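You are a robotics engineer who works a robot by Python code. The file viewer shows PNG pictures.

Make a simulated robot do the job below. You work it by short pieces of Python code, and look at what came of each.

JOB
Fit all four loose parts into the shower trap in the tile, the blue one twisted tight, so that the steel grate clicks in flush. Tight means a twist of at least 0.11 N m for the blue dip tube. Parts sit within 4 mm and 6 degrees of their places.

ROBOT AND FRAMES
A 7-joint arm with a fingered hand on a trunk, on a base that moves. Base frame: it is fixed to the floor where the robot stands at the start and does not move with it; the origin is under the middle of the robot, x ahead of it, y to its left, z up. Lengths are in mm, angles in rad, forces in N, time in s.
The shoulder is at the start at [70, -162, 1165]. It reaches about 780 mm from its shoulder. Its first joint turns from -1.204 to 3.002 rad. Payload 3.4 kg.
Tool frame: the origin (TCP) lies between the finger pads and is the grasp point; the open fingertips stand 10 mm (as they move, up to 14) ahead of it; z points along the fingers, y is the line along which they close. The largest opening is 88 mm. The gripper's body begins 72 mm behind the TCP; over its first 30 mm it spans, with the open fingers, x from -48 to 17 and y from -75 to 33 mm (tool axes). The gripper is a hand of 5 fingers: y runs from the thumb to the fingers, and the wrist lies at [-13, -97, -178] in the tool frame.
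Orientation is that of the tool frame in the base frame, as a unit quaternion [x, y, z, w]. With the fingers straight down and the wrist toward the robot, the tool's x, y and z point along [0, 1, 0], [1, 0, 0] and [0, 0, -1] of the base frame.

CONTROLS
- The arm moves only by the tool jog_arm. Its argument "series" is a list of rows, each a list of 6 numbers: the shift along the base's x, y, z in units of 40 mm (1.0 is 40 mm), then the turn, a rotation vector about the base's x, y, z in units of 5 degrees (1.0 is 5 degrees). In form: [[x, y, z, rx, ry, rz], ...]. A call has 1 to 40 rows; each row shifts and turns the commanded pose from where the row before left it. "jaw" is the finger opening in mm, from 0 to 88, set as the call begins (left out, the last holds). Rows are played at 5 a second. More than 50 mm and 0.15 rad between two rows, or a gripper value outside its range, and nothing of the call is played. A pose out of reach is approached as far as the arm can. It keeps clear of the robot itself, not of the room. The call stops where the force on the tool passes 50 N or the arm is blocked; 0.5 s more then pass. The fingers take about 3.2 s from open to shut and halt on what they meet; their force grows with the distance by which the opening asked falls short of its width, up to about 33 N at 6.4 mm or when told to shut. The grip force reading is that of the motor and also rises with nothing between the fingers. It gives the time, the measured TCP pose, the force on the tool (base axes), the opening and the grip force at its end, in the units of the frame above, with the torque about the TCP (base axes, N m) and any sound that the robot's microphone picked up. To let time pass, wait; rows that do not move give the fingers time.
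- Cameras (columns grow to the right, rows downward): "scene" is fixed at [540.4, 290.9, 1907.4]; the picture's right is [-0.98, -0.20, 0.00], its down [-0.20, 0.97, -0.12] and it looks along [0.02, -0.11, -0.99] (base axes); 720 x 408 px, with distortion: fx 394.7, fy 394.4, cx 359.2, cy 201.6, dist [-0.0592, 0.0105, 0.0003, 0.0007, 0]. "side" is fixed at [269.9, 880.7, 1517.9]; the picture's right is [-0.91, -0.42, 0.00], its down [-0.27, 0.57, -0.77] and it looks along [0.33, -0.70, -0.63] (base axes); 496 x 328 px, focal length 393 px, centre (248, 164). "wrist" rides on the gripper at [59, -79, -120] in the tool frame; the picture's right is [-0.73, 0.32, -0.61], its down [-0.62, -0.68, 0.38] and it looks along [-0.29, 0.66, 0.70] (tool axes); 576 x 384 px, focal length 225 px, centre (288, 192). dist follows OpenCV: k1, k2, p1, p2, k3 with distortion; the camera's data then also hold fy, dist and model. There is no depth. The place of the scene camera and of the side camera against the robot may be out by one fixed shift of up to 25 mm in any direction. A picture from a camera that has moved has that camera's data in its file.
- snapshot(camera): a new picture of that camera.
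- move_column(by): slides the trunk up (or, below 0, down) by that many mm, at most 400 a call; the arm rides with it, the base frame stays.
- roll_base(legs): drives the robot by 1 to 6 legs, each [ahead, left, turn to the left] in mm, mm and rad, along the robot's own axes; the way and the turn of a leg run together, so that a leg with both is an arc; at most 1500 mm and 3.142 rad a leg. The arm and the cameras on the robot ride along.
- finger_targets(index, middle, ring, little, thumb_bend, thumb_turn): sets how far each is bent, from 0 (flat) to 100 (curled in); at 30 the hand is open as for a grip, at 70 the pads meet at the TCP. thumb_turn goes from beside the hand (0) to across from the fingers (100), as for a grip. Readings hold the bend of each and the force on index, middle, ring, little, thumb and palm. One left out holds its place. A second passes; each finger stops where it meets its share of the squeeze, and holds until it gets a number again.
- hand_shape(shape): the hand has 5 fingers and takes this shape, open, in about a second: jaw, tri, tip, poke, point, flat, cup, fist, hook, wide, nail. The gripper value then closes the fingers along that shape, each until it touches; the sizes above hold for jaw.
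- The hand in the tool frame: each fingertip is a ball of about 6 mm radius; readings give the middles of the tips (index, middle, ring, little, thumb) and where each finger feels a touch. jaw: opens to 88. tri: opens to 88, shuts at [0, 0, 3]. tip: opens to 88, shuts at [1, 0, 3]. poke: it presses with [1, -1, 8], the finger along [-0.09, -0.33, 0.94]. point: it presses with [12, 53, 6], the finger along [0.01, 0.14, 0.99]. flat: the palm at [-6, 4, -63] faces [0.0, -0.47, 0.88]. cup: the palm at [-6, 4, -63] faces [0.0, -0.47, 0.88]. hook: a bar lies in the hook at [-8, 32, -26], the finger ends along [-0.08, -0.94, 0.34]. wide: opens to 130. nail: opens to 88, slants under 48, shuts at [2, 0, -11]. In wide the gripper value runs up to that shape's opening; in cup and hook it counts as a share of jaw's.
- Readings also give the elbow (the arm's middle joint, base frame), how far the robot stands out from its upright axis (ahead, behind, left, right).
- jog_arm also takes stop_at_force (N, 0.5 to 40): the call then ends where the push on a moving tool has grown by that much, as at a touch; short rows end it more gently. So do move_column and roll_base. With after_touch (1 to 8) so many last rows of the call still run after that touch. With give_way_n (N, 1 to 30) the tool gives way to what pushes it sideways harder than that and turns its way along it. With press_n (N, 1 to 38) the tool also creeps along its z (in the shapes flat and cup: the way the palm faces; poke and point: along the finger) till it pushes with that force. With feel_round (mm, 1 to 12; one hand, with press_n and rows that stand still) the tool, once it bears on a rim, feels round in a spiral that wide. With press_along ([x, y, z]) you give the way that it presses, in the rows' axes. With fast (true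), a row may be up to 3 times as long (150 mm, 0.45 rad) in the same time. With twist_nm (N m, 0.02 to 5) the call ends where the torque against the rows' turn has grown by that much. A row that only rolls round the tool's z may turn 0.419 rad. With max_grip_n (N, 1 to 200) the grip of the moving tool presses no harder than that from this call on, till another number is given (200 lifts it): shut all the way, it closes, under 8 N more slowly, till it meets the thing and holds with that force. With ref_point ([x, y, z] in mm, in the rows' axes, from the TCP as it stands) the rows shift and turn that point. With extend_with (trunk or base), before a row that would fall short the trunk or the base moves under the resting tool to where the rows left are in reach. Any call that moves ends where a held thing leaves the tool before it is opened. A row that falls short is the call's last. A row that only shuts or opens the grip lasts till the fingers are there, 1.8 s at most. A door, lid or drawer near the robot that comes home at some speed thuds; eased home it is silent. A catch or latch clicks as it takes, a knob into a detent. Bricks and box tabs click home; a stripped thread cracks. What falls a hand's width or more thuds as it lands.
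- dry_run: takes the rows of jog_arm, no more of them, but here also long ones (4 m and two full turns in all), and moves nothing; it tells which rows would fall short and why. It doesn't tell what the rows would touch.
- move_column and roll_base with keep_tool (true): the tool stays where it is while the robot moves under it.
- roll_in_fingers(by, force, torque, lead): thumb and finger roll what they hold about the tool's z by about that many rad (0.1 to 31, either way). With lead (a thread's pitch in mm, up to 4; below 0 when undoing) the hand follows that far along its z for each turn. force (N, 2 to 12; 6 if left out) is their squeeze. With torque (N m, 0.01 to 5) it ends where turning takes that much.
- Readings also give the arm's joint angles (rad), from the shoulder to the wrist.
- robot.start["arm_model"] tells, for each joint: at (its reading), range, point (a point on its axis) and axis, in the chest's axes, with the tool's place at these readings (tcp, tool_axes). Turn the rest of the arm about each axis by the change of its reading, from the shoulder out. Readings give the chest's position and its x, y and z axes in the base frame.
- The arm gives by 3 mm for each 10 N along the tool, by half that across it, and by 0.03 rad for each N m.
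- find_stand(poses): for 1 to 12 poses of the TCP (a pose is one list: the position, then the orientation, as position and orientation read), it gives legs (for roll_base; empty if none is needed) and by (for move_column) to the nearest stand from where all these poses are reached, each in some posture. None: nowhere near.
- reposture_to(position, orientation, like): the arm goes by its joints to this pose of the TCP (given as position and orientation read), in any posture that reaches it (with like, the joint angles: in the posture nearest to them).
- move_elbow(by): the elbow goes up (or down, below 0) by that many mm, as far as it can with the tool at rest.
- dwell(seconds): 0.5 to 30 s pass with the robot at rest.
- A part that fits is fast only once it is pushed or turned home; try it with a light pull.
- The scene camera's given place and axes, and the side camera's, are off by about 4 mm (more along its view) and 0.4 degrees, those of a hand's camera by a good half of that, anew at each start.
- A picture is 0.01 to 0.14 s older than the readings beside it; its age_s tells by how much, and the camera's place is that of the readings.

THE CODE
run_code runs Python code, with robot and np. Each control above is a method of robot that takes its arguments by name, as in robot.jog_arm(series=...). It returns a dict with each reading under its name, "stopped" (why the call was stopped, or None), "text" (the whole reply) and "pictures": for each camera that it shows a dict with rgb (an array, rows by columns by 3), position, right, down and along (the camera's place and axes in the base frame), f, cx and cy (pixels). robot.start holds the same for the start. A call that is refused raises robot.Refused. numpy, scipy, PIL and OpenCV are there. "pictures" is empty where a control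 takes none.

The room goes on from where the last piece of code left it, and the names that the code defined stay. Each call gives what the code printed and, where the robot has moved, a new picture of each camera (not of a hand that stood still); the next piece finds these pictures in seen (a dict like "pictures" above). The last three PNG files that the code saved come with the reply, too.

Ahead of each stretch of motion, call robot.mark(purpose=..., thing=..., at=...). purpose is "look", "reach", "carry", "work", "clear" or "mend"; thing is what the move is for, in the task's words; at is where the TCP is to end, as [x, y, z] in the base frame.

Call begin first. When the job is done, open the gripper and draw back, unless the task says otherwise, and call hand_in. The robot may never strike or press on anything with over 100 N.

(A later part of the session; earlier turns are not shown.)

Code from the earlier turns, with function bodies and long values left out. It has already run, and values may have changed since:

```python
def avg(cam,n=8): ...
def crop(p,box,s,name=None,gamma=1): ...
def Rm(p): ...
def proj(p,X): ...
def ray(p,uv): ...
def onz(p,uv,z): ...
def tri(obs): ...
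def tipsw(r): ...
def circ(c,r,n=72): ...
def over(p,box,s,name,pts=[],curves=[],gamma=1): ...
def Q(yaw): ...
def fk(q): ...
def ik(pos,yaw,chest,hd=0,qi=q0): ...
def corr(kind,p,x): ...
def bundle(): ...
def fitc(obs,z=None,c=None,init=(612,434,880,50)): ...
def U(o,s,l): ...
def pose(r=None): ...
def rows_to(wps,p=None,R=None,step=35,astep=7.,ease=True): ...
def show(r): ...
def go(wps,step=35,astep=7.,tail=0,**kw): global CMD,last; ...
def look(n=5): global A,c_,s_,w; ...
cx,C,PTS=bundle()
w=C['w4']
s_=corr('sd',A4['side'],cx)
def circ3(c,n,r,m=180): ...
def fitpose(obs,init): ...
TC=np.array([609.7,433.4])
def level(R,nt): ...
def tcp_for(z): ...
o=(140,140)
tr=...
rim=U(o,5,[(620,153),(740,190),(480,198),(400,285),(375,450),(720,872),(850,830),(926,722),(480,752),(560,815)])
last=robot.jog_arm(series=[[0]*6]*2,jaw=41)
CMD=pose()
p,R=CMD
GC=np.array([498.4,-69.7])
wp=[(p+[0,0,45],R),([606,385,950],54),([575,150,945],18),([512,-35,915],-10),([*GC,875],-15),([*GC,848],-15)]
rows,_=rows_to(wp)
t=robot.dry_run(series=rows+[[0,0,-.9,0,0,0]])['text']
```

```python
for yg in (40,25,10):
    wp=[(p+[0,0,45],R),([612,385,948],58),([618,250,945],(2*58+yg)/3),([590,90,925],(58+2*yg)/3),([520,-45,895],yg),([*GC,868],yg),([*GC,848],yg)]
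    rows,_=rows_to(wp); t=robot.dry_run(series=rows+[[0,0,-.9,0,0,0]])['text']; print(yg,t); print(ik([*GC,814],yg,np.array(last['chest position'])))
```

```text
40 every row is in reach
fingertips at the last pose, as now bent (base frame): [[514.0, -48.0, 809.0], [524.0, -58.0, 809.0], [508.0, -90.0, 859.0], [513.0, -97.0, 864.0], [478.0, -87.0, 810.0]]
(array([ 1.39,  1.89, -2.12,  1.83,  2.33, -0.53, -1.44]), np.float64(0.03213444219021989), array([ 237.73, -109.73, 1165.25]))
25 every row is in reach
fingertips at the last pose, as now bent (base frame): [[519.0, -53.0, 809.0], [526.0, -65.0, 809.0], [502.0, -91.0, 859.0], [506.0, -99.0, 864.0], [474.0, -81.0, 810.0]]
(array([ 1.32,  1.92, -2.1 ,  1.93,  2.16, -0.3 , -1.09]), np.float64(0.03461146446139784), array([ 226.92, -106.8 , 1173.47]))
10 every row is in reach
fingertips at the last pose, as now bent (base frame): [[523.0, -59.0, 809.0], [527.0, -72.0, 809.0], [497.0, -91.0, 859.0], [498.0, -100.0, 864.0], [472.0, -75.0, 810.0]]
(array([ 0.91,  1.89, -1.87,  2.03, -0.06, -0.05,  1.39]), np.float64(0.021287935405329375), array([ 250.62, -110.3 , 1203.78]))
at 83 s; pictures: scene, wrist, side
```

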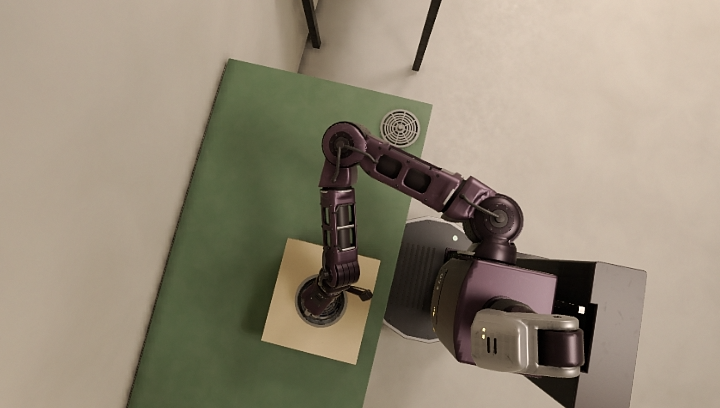

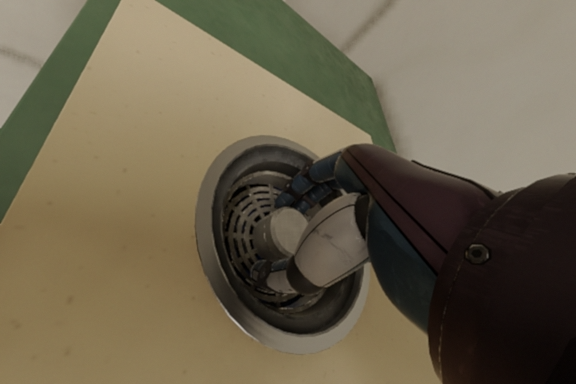

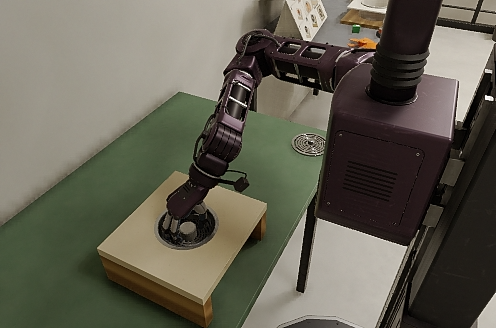

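```python
yg=40
wp=[(p+[0,0,45],R),([612,385,948],58),([618,250,945],(2*58+yg)/3),([590,90,925],(58+2*yg)/3),([520,-45,895],yg),([*GC,868],yg),([*GC,848],yg)]
robot.mark(purpose='reach',thing='steel grate',at=[*GC,814])
R23=go(wp,step=32)
A23=look()
over(w,(150,150,340,340),6,'a.png',list(tipsw(last))+[PTS['grateknob']],[circ([*GC,804],57.5)],gamma=.8)
over(s_,(145,190,230,260),12,'b.png',[],[circ([*TC,879],49),circ([*TC,887],16)],gamma=.7)
crop(w,(220,215,280,275),16,'c.png',.7)
```

```text
t: 88.6; position: [499.3, -69.1, 849.2]; wrist_force: [-0.1, -0.2, 0.6]; moment: [-0.04, 0.01, 0.02]; finger_gap: 41.0; gripper_force: 0.0; bend: [52.0, 51.0, 95.0, 96.0, 52.0, 100.0]; finger forces: [0.0, 0.1, 0.0, 0.0, 0.0, 0.0]; fingertips: [[7.0, 25.5, 3.1], [-6.6, 27.6, 3.5], [-21.5, -4.9, -47.4], [-30.1, -6.7, -52.0], [0.6, -27.2, 2.1]]; joint angles: [1.895, 2.094, -2.213, 1.913, 1.862, -0.895, -1.066]; joints allow a turn about the tool's z of: [1.571, -1.222] | ypr [40.2  -0.01 -0.26]
at 89 s; pictures: scene, wrist, side, a.png, b.png, c.png
```

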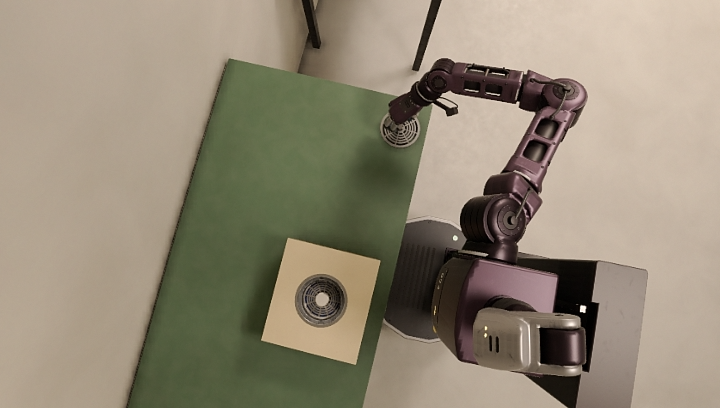

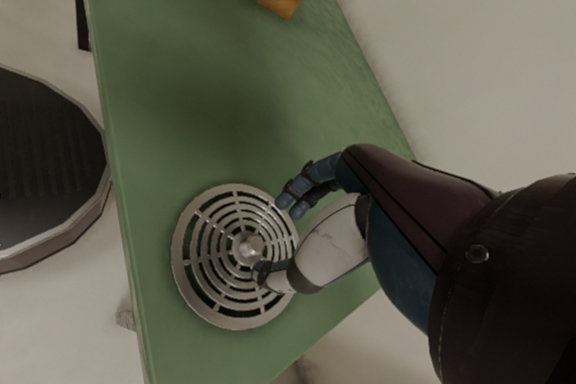

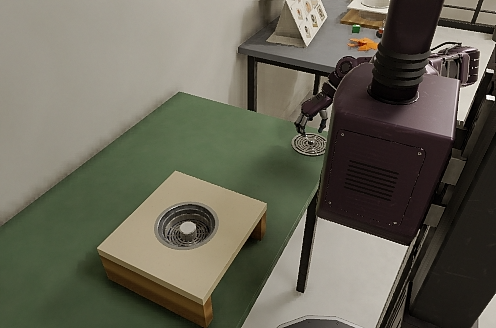

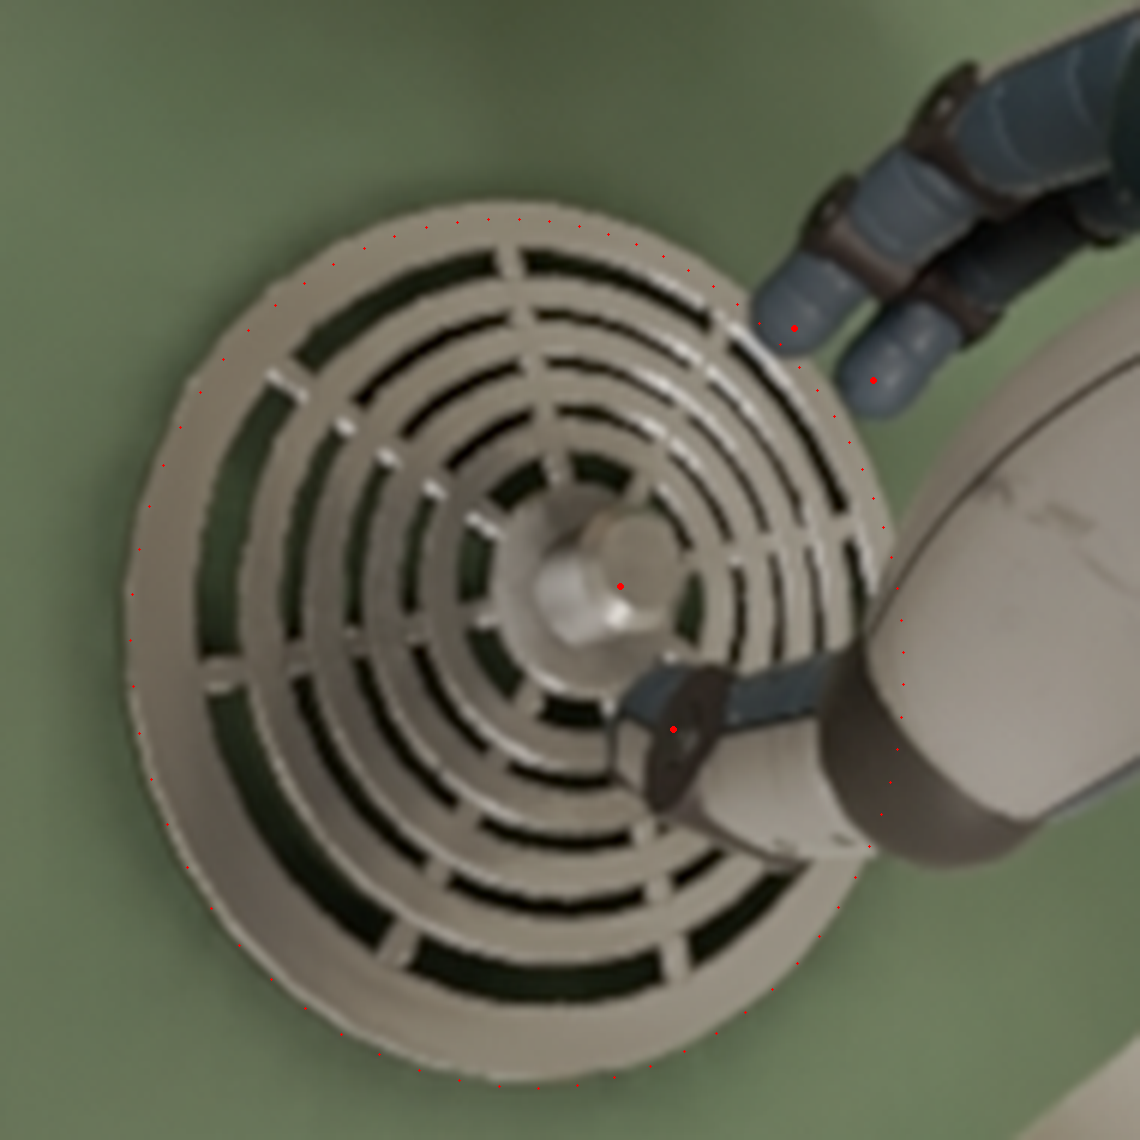

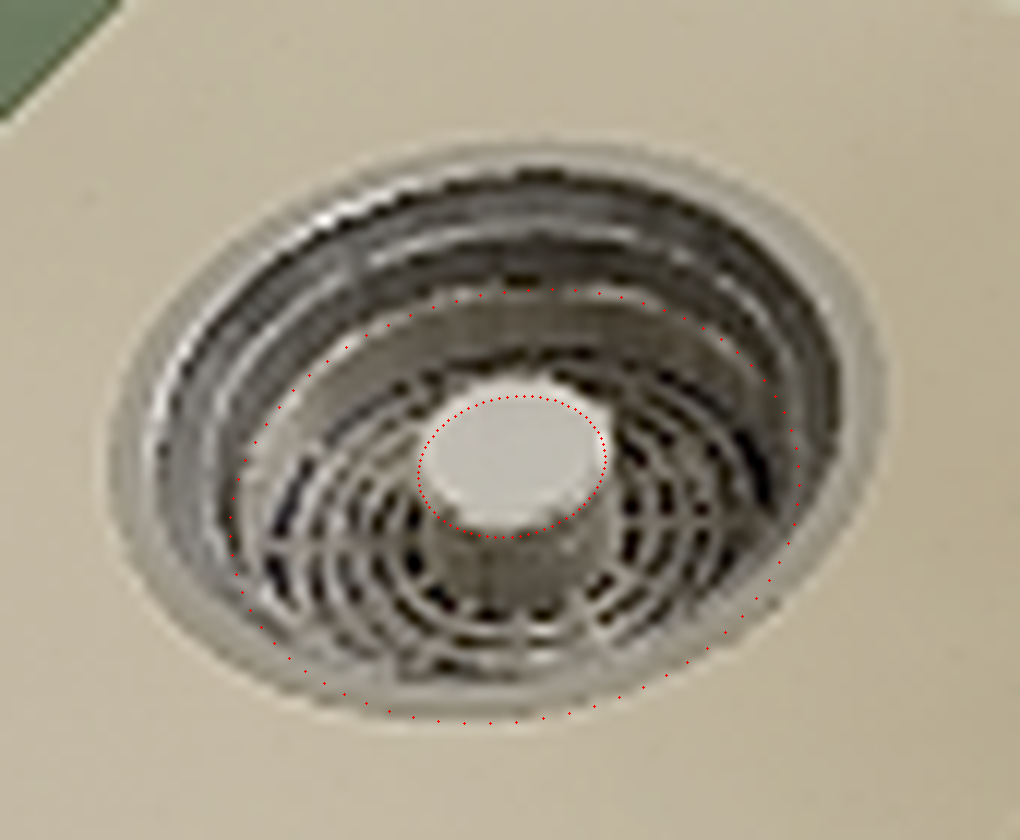

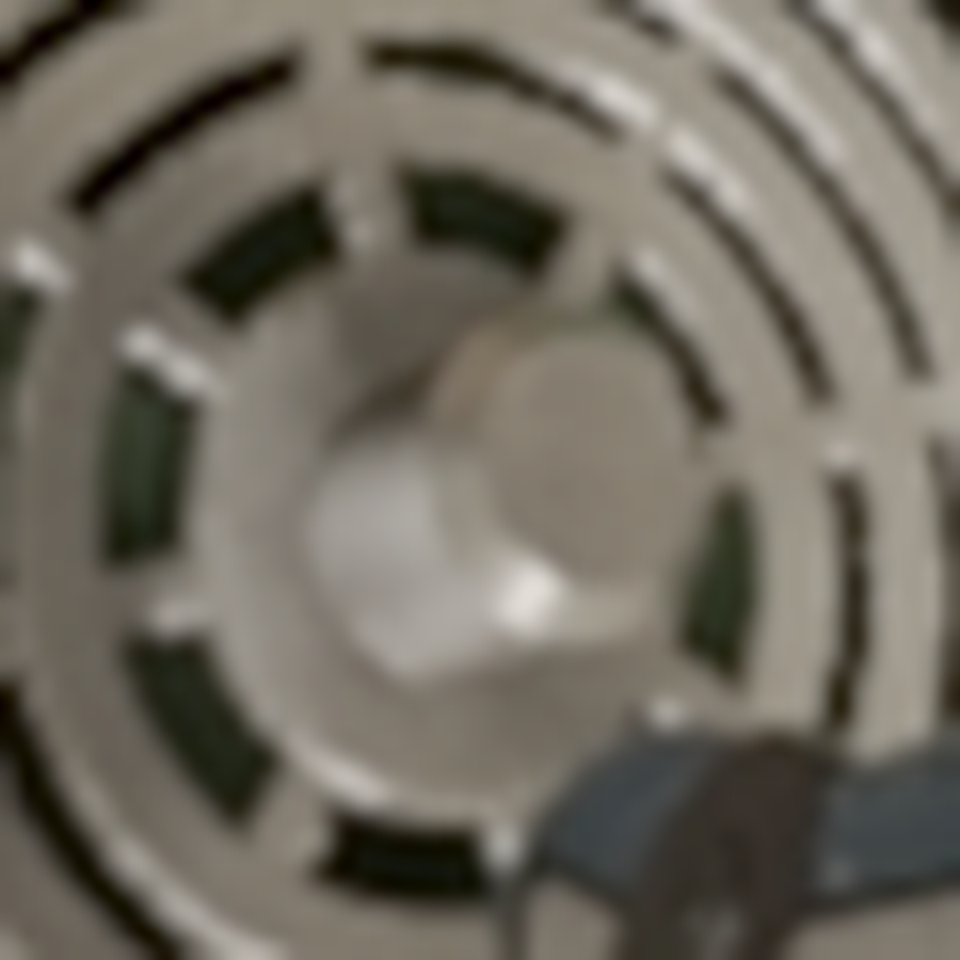

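```python
o=(150,150)
gr=U(o,6,[(124,630),(505,199),(530,1083),(190,385),(330,245),(720,275),(870,465),(200,895),(350,1040),(760,998),(870,865)])
for z in (802,804,806): print(fitc([(w,gr)],z=z,init=(498,-69,804,57)))
g1=fitc([(w,gr)],z=804,init=(498,-69,804,57))[0]
o=(220,215)
print('plate',fitc([(w,U(o,16,[(190,500),(270,285),(450,243),(410,828),(240,720),(690,600)]))],z=804,init=(498,-69,804,15)))
print('knob base',fitc([(w,U(o,16,[(308,520),(335,440),(340,610),(415,685)]))],z=804,c=g1[:2],init=(498,-69,804,8)))
print('knob top',fitc([(w,U(o,16,[(483,440),(590,335),(700,460),(605,590),(515,365),(515,535)]))],c=g1[:2],init=(498,-69,814,6)))
print('knob shoulder',fitc([(w,U(o,16,[(428,440),(455,355),(455,560),(520,630),(600,640)]))],c=g1[:2],init=(498,-69,814,8)))
```

```text
(array([500.44, -68.23, 802.  ,  59.58]), 0.28)
(array([499.26, -68.3 , 804.  ,  58.88]), 0.28)
(array([498.07, -68.37, 806.  ,  58.18]), 0.27)
plate (array([499.28, -68.04, 804.  ,  15.15]), 0.29)
knob base (array([499.26, -68.3 , 804.  ,   7.94]), 0.16)
knob top (array([499.26, -68.3 , 819.06,   6.23]), 0.22)
knob shoulder (array([499.26, -68.3 , 817.06,   8.32]), 0.17)
at 89 s; pictures: none, as the robot has not moved
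```

```python
GC=np.array([498.4,-68.3]); CMD=pose()
go([([*GC,830],40),([*GC,816],40)],step=12,jaw=28)
A24=look(3)
over(w,(180,155,350,345),5,'a.png',list(tipsw(last)),[circ([*GC,805.5],58),circ([*GC,820.5],6.2)],gamma=.7)
assert max(last['finger forces'])<2
last=robot.jog_arm(series=[[0]*6]*3,jaw=0,max_grip_n=7); show(last); R25=last
A25=look(3)
over(w,(180,155,350,345),5,'b.png',list(tipsw(last)),[circ([*GC,805.5],58),circ([*GC,820.5],6.2)],gamma=.7)
```

```text
t: 89.9; position: [496.9, -69.4, 815.9]; wrist_force: [0.7, -0.7, 2.9]; moment: [0.03, -0.02, -0.04]; finger_gap: 25.9; gripper_force: 0.0; bend: [58.0, 58.0, 95.0, 96.0, 58.0, 100.0]; finger forces: [2.8, 0.4, 0.1, 0.0, 0.1, 0.1]; fingertips: [[7.3, 18.8, 4.3], [-6.5, 19.6, 2.7], [-21.5, -4.9, -47.4], [-30.1, -6.7, -52.0], [-0.4, -19.7, 2.0]]; touch: [[8.9, 20.3, 10.0], [-11.2, 17.8, 9.6], -, -, -]; joint angles: [1.963, 2.08, -2.363, 1.855, 1.862, -0.819, -1.124]; joints allow a turn about the tool's z of: [1.571, -2.094] | ypr [39.69 -0.1  -0.05]
Traceback (most recent call last):
  File "code48", line 6, in <module>
    assert max(last['finger forces'])<2
           ^^^^^^^^^^^^^^^^^^^^^^^^^^^^
AssertionError
at 90 s; pictures: scene, wrist, side, a.png
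```

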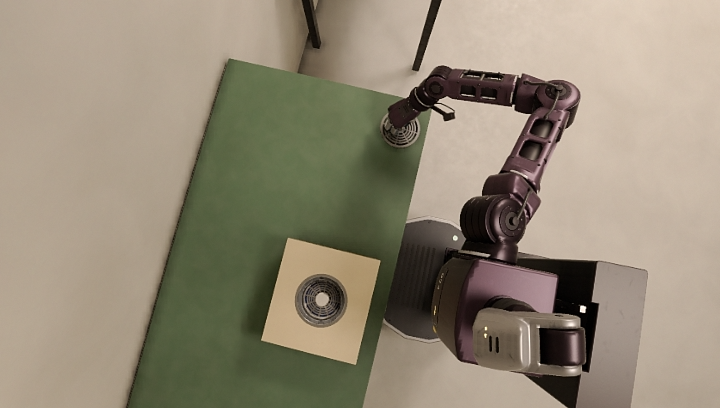

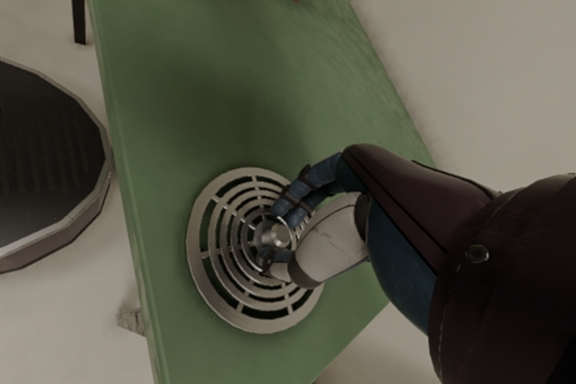

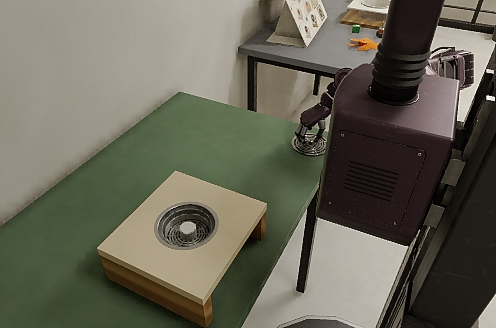

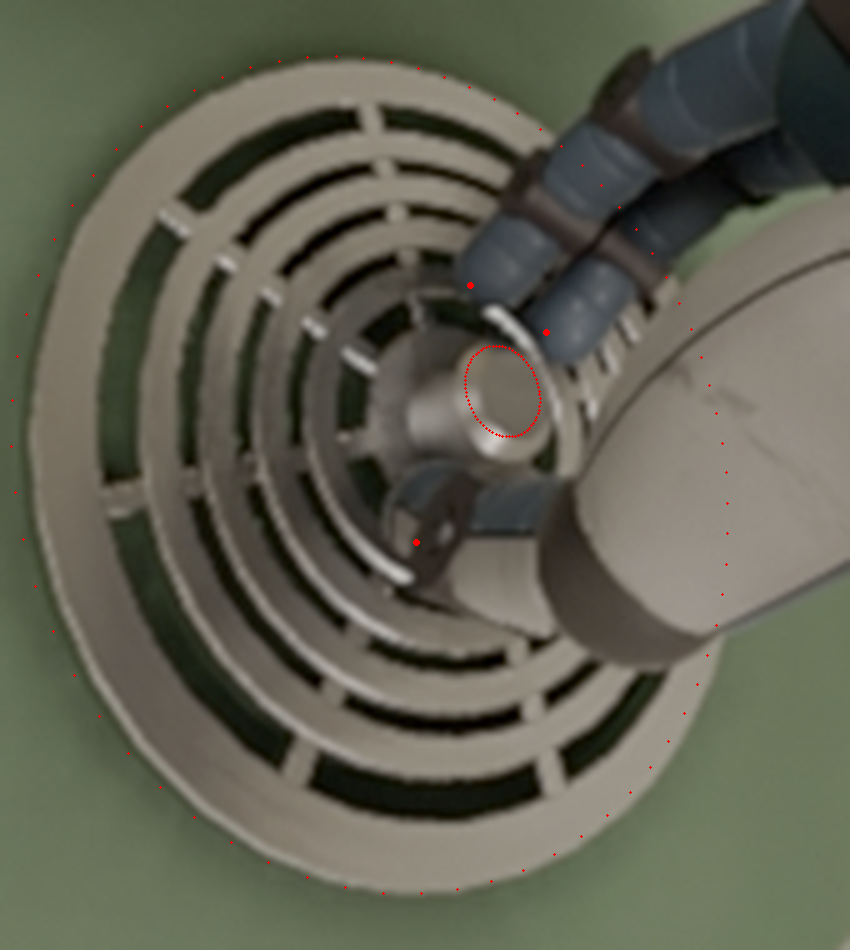

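```python
last=robot.jog_arm(series=[[1.3/40,.6/40,1.8/40,0,0,0],[0]*6,[0]*6],jaw=0,max_grip_n=7); show(last); R25=last
A25=look(3)
over(w,(180,155,350,345),5,'b.png',list(tipsw(last)),[circ([*GC,805.5],58),circ([*GC,820.5],6.2)],gamma=.7)
```

```text
t: 91.1; position: [497.4, -69.9, 816.2]; wrist_force: [-0.3, 0.4, -0.5]; mean force: [-0.04, -0.02, 0.35]; moment: [-0.01, -0.01, 0.02]; finger_gap: 7.9; gripper_force: 7.0; bend: [67.0, 67.0, 96.0, 97.0, 65.0, 100.0]; finger forces: [3.5, 2.4, 0.0, 0.0, 6.1, 0.0]; fingertips: [[7.6, 7.6, 3.9], [-7.0, 8.4, 2.4], [-21.0, -5.4, -47.3], [-29.6, -6.5, -52.9], [0.7, -12.3, 2.8]]; touch: [[4.9, 5.5, 3.8], [-5.1, 6.3, 3.1], -, -, [0.1, -8.5, 3.3]]; joint angles: [1.962, 2.079, -2.36, 1.855, 1.861, -0.82, -1.121]; joints allow a turn about the tool's z of: [1.571, -1.92] | ypr [39.69  0.05 -0.1 ]
at 91 s; pictures: scene, wrist, side, b.png
```

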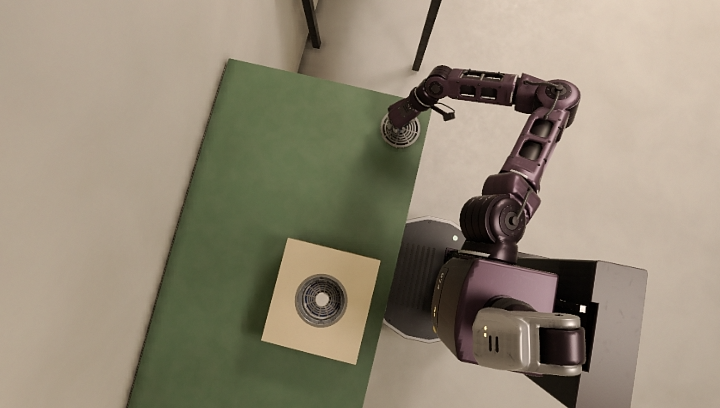

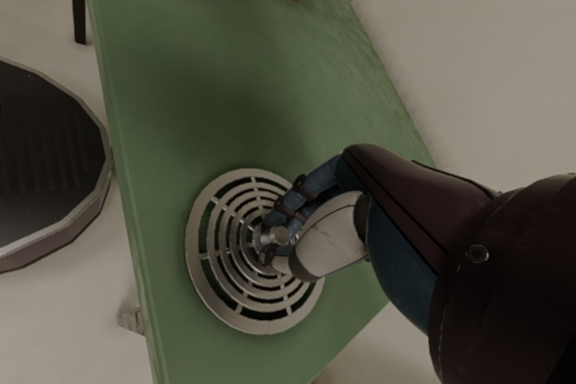

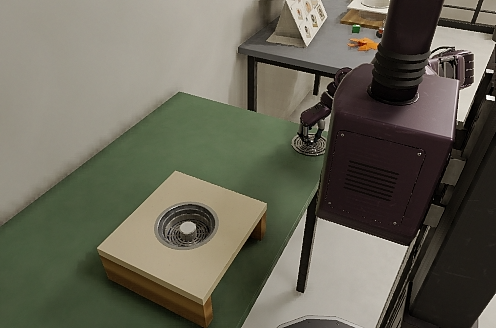

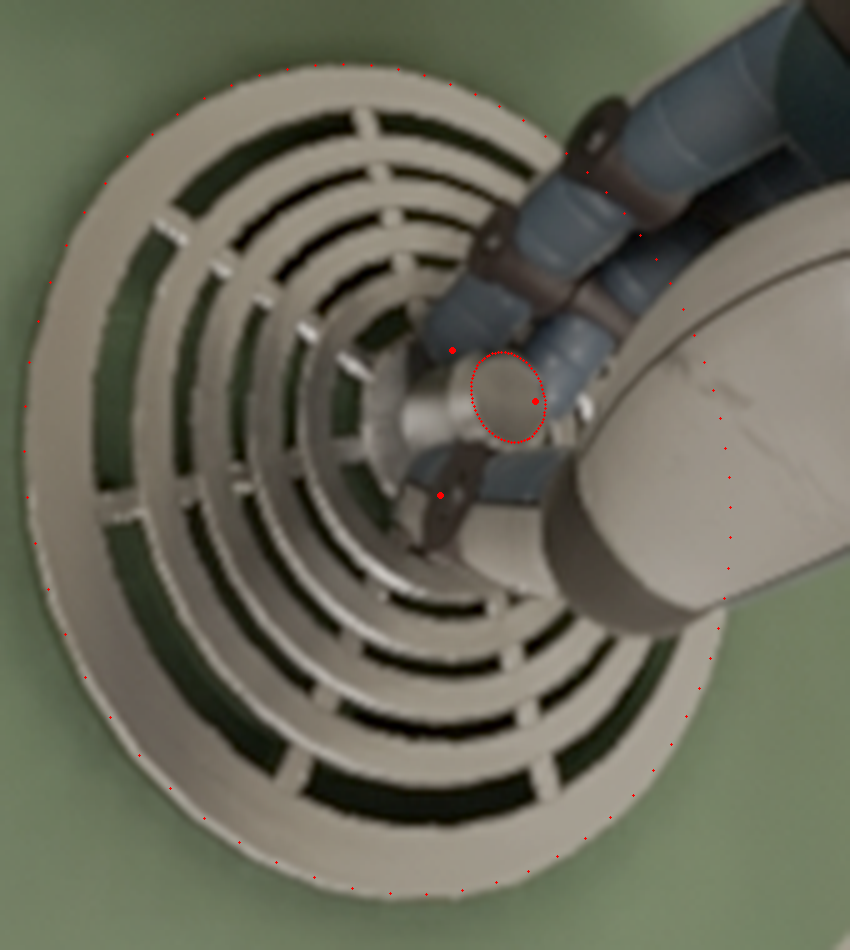

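```python
CMD=pose(); p,R=CMD
robot.mark(purpose='carry',thing='steel grate',at=[*TC,911])
r1,e1=rows_to([(p+[0,0,24],R)],step=8,ease=False)
r2,e2=rows_to([([505,-60,865],40),([545,-10,910],42),([592,95,940],45),([618,250,950],50),([612,390,946],55),([*TC,938],55),([*TC,927],55)],p=e1[0],R=e1[1],step=25)
t=robot.dry_run(series=r1+r2)['text']; print(len(r1+r2),t); assert t.startswith('every row')
last=robot.jog_arm(series=r1+r2); show(last); R26=last
A26=look(); p,R=pose()
over(w,(140,140,360,370),5,'a.png',[],[circ(p+[0,0,-10.5],58),circ([*TC,900.5],66.1)],gamma=.7)
over(s_,(135,160,245,260),10,'b.png',[],[circ(p+[0,0,-10.5],58),circ([*TC,900.5],66.1)],gamma=.7)
```

```text
28 every row is in reach
fingertips at the last pose, as now bent (base frame): [[609.0, 446.0, 923.0], [622.0, 438.0, 924.0], [626.0, 418.0, 975.0], [632.0, 412.0, 980.0], [604.0, 424.0, 924.0]]
t: 98.0; position: [610.9, 434.3, 926.5]; wrist_force: [1.1, 0.0, -1.0]; moment: [0.03, -0.02, -0.01]; finger_gap: 5.6; gripper_force: 6.8; bend: [67.0, 67.0, 100.0, 100.0, 67.0, 100.0]; finger forces: [4.1, 2.7, 0.0, 0.1, 7.0, 0.1]; fingertips: [[7.6, 7.6, 3.9], [-7.9, 10.3, 3.8], [-21.1, -4.3, -54.5], [-31.3, -4.8, -58.6], [-0.7, -12.1, 2.4]]; touch: [[5.8, 5.1, 3.8], [-6.0, 5.3, 3.0], -, -, [-0.8, -7.9, 3.0]]; joint angles: [1.609, 0.396, -1.861, 2.232, 0.829, -0.976, 1.138]; joints allow a turn about the tool's z of: [2.094, -0.524] | ypr [54.98  0.04  0.25]
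at 98 s; pictures: scene, wrist, side, a.png, b.png
```

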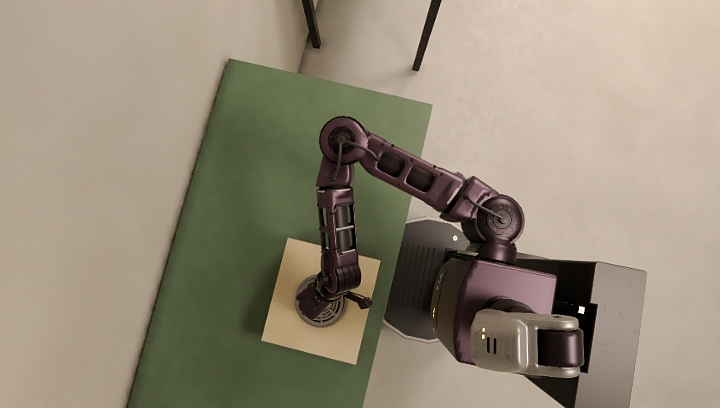

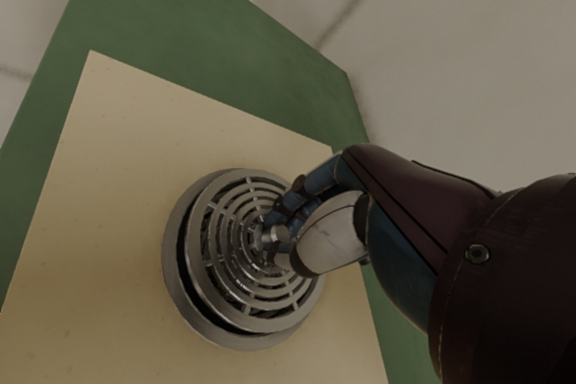

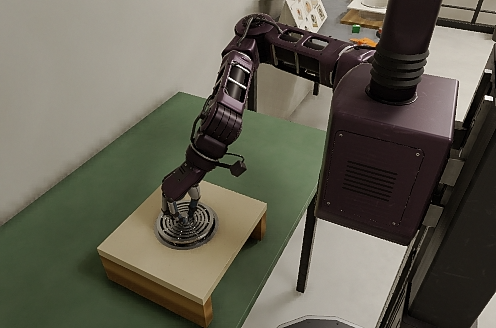

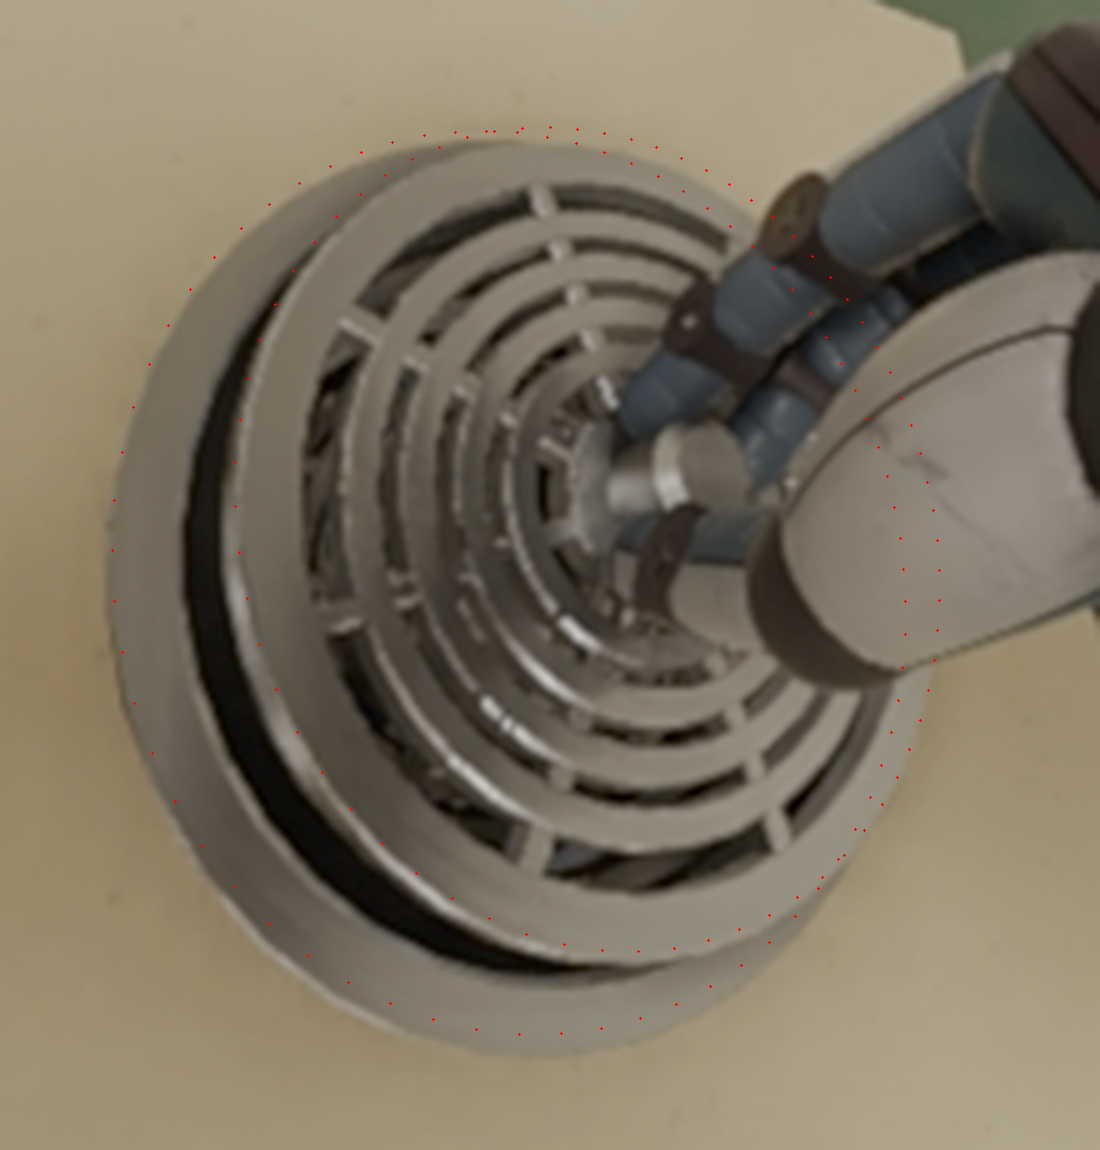

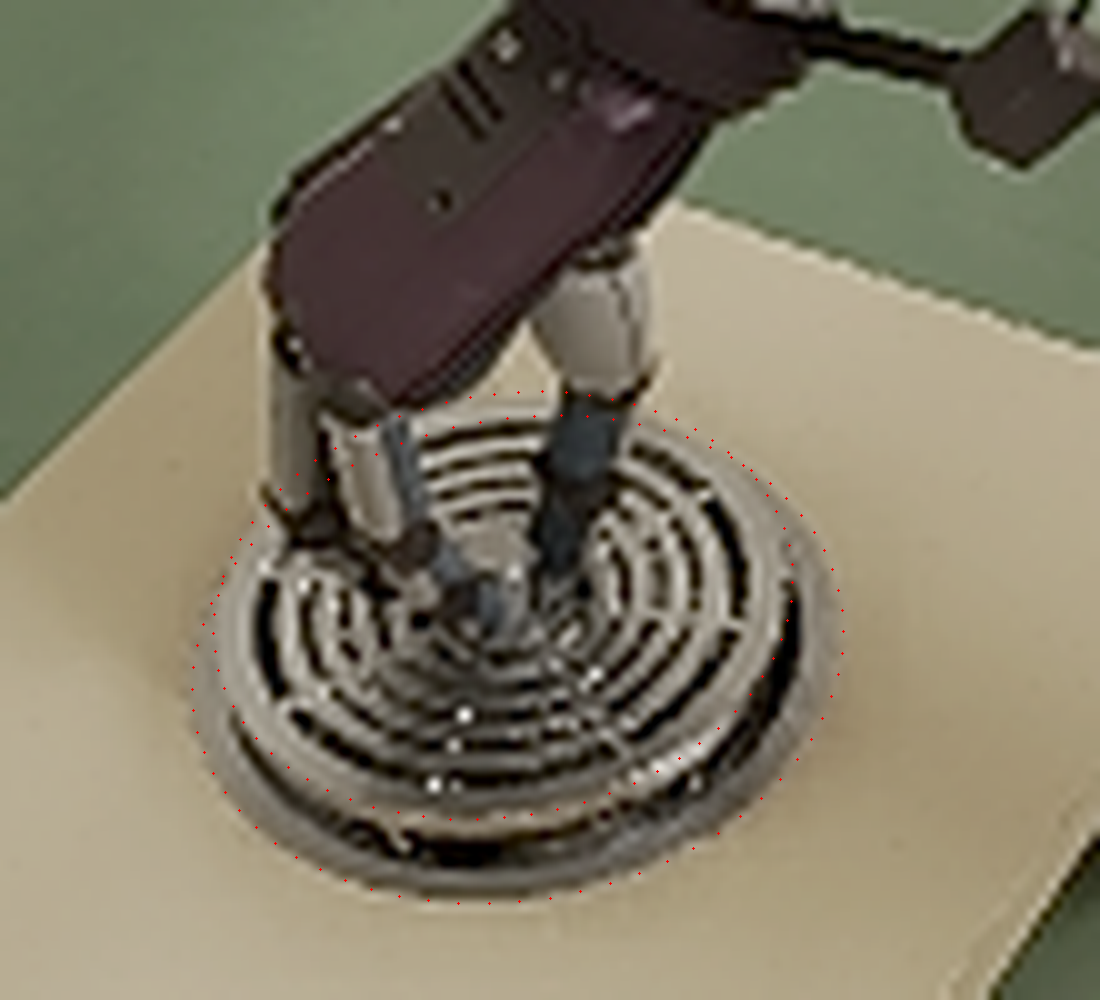

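```python
o=(140,140)
tr=fitc([(w,U(o,5,[(106,570),(480,140),(535,1057),(270,950),(122,700),(170,340),(300,195),(750,975),(810,915),(380,1022),(215,885)]))],z=900.5); print(tr)
gu=U(o,5,[(560,142),(700,182),(750,218),(340,222),(236,500),(640,966),(780,922),(880,805),(927,690),(400,862),(300,735)])
for dz in (-11.5,-10.5,-9.5): print(fitc([(w,gu)],z=p[2]+dz))
slot=U(o,5,[(302,500),(570,183),(640,894),(790,822),(880,700),(430,228),(420,790),(340,650),(720,235)])
print(fitc([(w,slot)],z=p[2]-10.5))
print(fitc([(corr('w',A25['wrist'],cx),U((180,155),5,[(93,430),(335,111),(430,826),(565,787),(670,670),(220,155),(200,720),(110,540),(530,165)]))],z=R25['position'][2]-10.5))
```

```text
(array([609.32, 431.33, 900.5 ,  66.05]), 0.2)
(array([610.85, 432.65, 915.  ,  57.44]), 0.45)
(array([610.14, 432.41, 916.  ,  57.01]), 0.45)
(array([609.44, 432.17, 917.  ,  56.59]), 0.44)
(array([609.64, 432.65, 916.  ,  49.2 ]), 0.45)
(array([498.5 , -68.91, 805.7 ,  50.64]), 0.2)
at 98 s; pictures: none, as the robot has not moved
```

```python
CMD=pose(); p,R=CMD
R27=go([(p+[-1.2,-1.2,-3],R),(p+[-1.2,-1.2,-22],R)],step=2.2,stop_at_force=5)
A27=look(); p,R=pose()
over(w,(150,130,370,370),5,'a.png',[],[circ([*TC,900.5],66.1)],gamma=.7)
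over(s_,(135,160,245,260),10,'b.png',[],[circ([*TC,900.5],66.1)],gamma=.7)
```

```text
t: 100.7; position: [612.1, 432.4, 910.7]; wrist_force: [-0.7, -0.4, -2.5]; moment: [0.01, 0.01, 0.0]; finger_gap: 6.6; gripper_force: 7.1; bend: [68.0, 67.0, 100.0, 100.0, 65.0, 100.0]; finger forces: [4.4, 2.5, 0.0, 0.1, 7.7, 0.0]; fingertips: [[7.6, 7.6, 3.9], [-8.5, 8.7, 2.8], [-21.1, -4.3, -54.5], [-31.3, -4.8, -58.6], [-0.1, -12.5, 4.0]]; touch: [[6.4, 4.8, 3.9], [-4.8, 5.3, 2.3], -, -, [-0.1, -8.9, 2.8]]; joint angles: [1.566, 0.396, -1.874, 2.22, 0.78, -0.974, 1.138]; joints allow a turn about the tool's z of: [2.094, -0.524]; heard: snap; stopped in row 11: the force on the tool changed by as much as was asked; the commanded pose now lies on the row's line, as far along as the tool got | ypr [54.98  0.04  0.25]
at 101 s; pictures: scene, wrist, side, a.png, b.png
```

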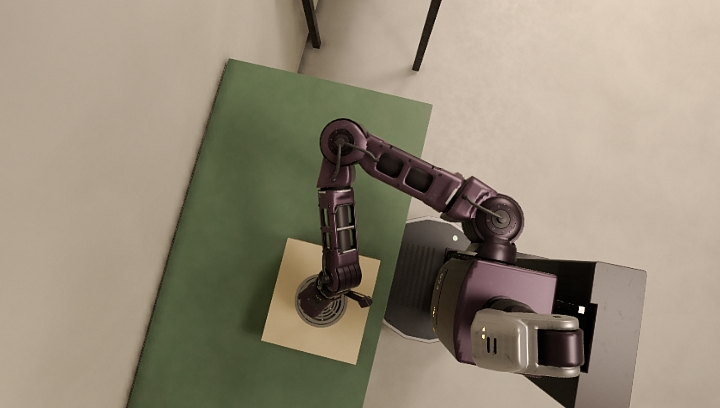

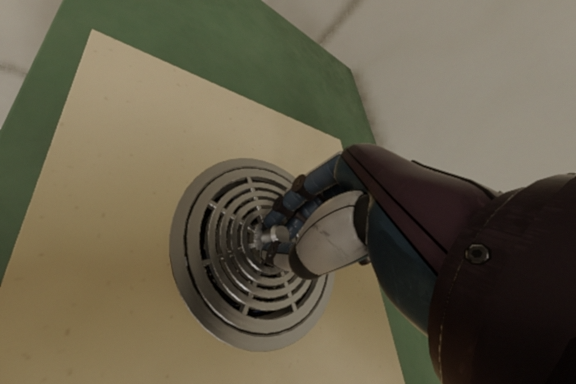

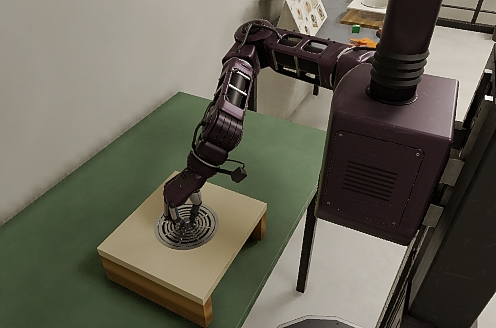

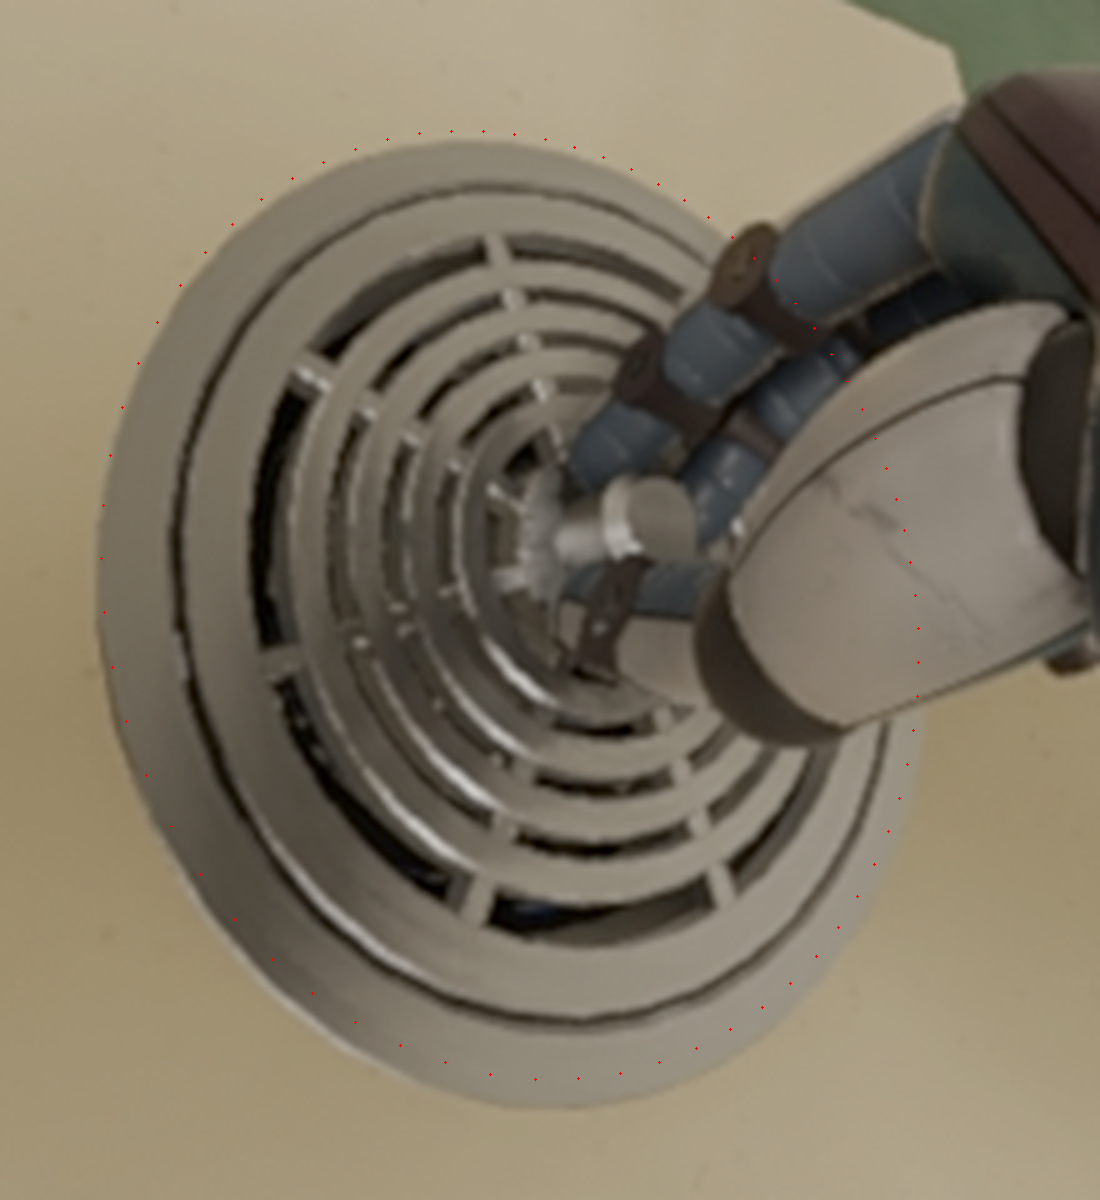

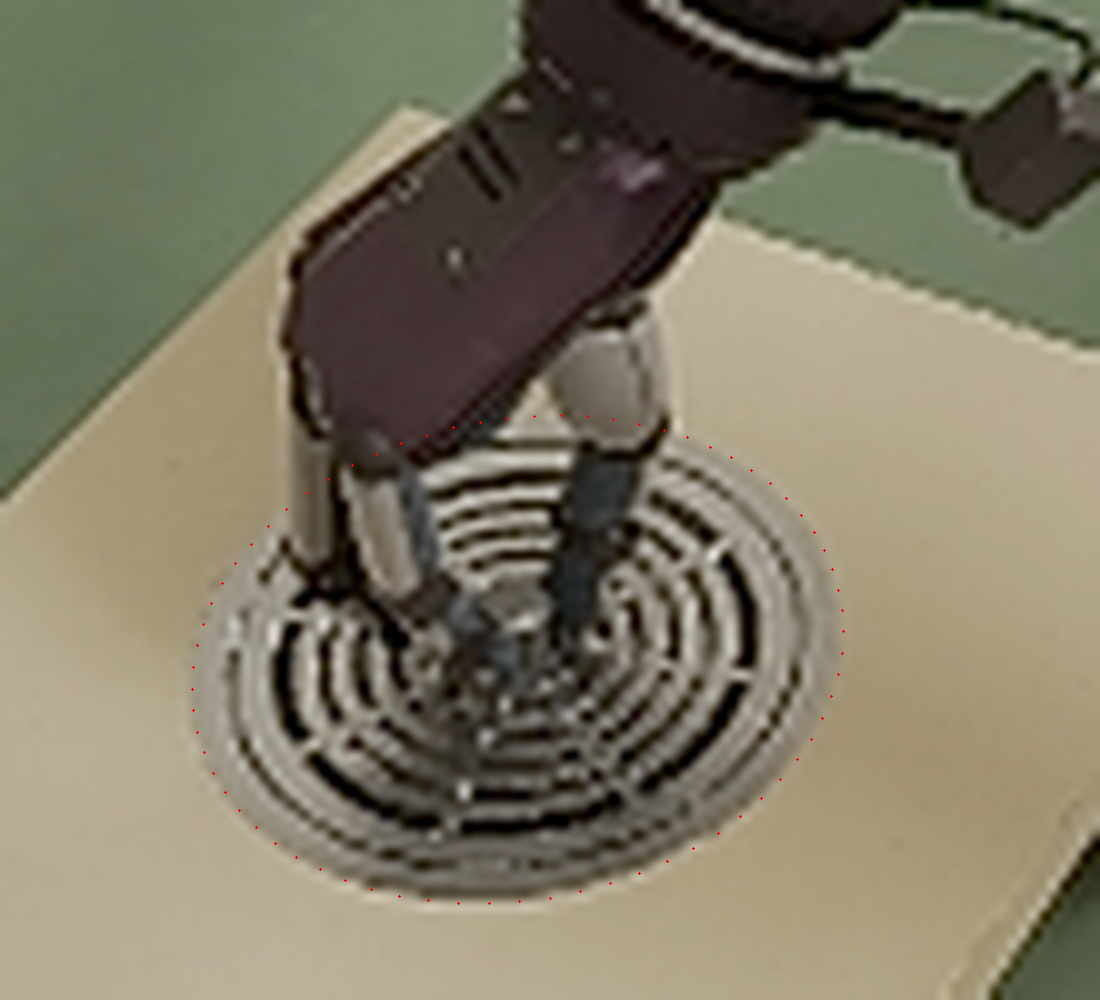

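```python
robot.mark(purpose='work',thing='steel grate',at=[611,432.5,912])
last=robot.jog_arm(series=[[0,0,.5/40,0,0,0]]*2+[[0]*6]*3,stop_at_force=3); show(last); R28=last
A28=look()
over(w,(150,130,370,370),5,'a.png',[],[],gamma=.7)
```

```text
t: 101.9; position: [611.9, 432.7, 911.1]; wrist_force: [0.7, -1.7, -3.0]; mean force: [0.37, -2.06, -3.84]; moment: [-0.01, -0.02, -0.01]; finger_gap: 6.6; gripper_force: 7.1; bend: [68.0, 67.0, 100.0, 100.0, 65.0, 100.0]; finger forces: [3.7, 2.9, 0.0, 0.0, 7.6, 0.0]; fingertips: [[7.6, 7.6, 3.9], [-8.5, 8.7, 2.8], [-21.1, -4.3, -54.5], [-31.3, -4.8, -58.6], [-1.4, -13.1, 3.0]]; touch: [[5.1, 3.7, 3.7], [-6.7, 4.6, 3.5], -, -, [-0.9, -8.4, 2.8]]; joint angles: [1.566, 0.396, -1.873, 2.222, 0.778, -0.977, 1.141]; joints allow a turn about the tool's z of: [2.094, -0.524] | ypr [54.98  0.04  0.25]
at 102 s; pictures: scene, wrist, side, a.png
```

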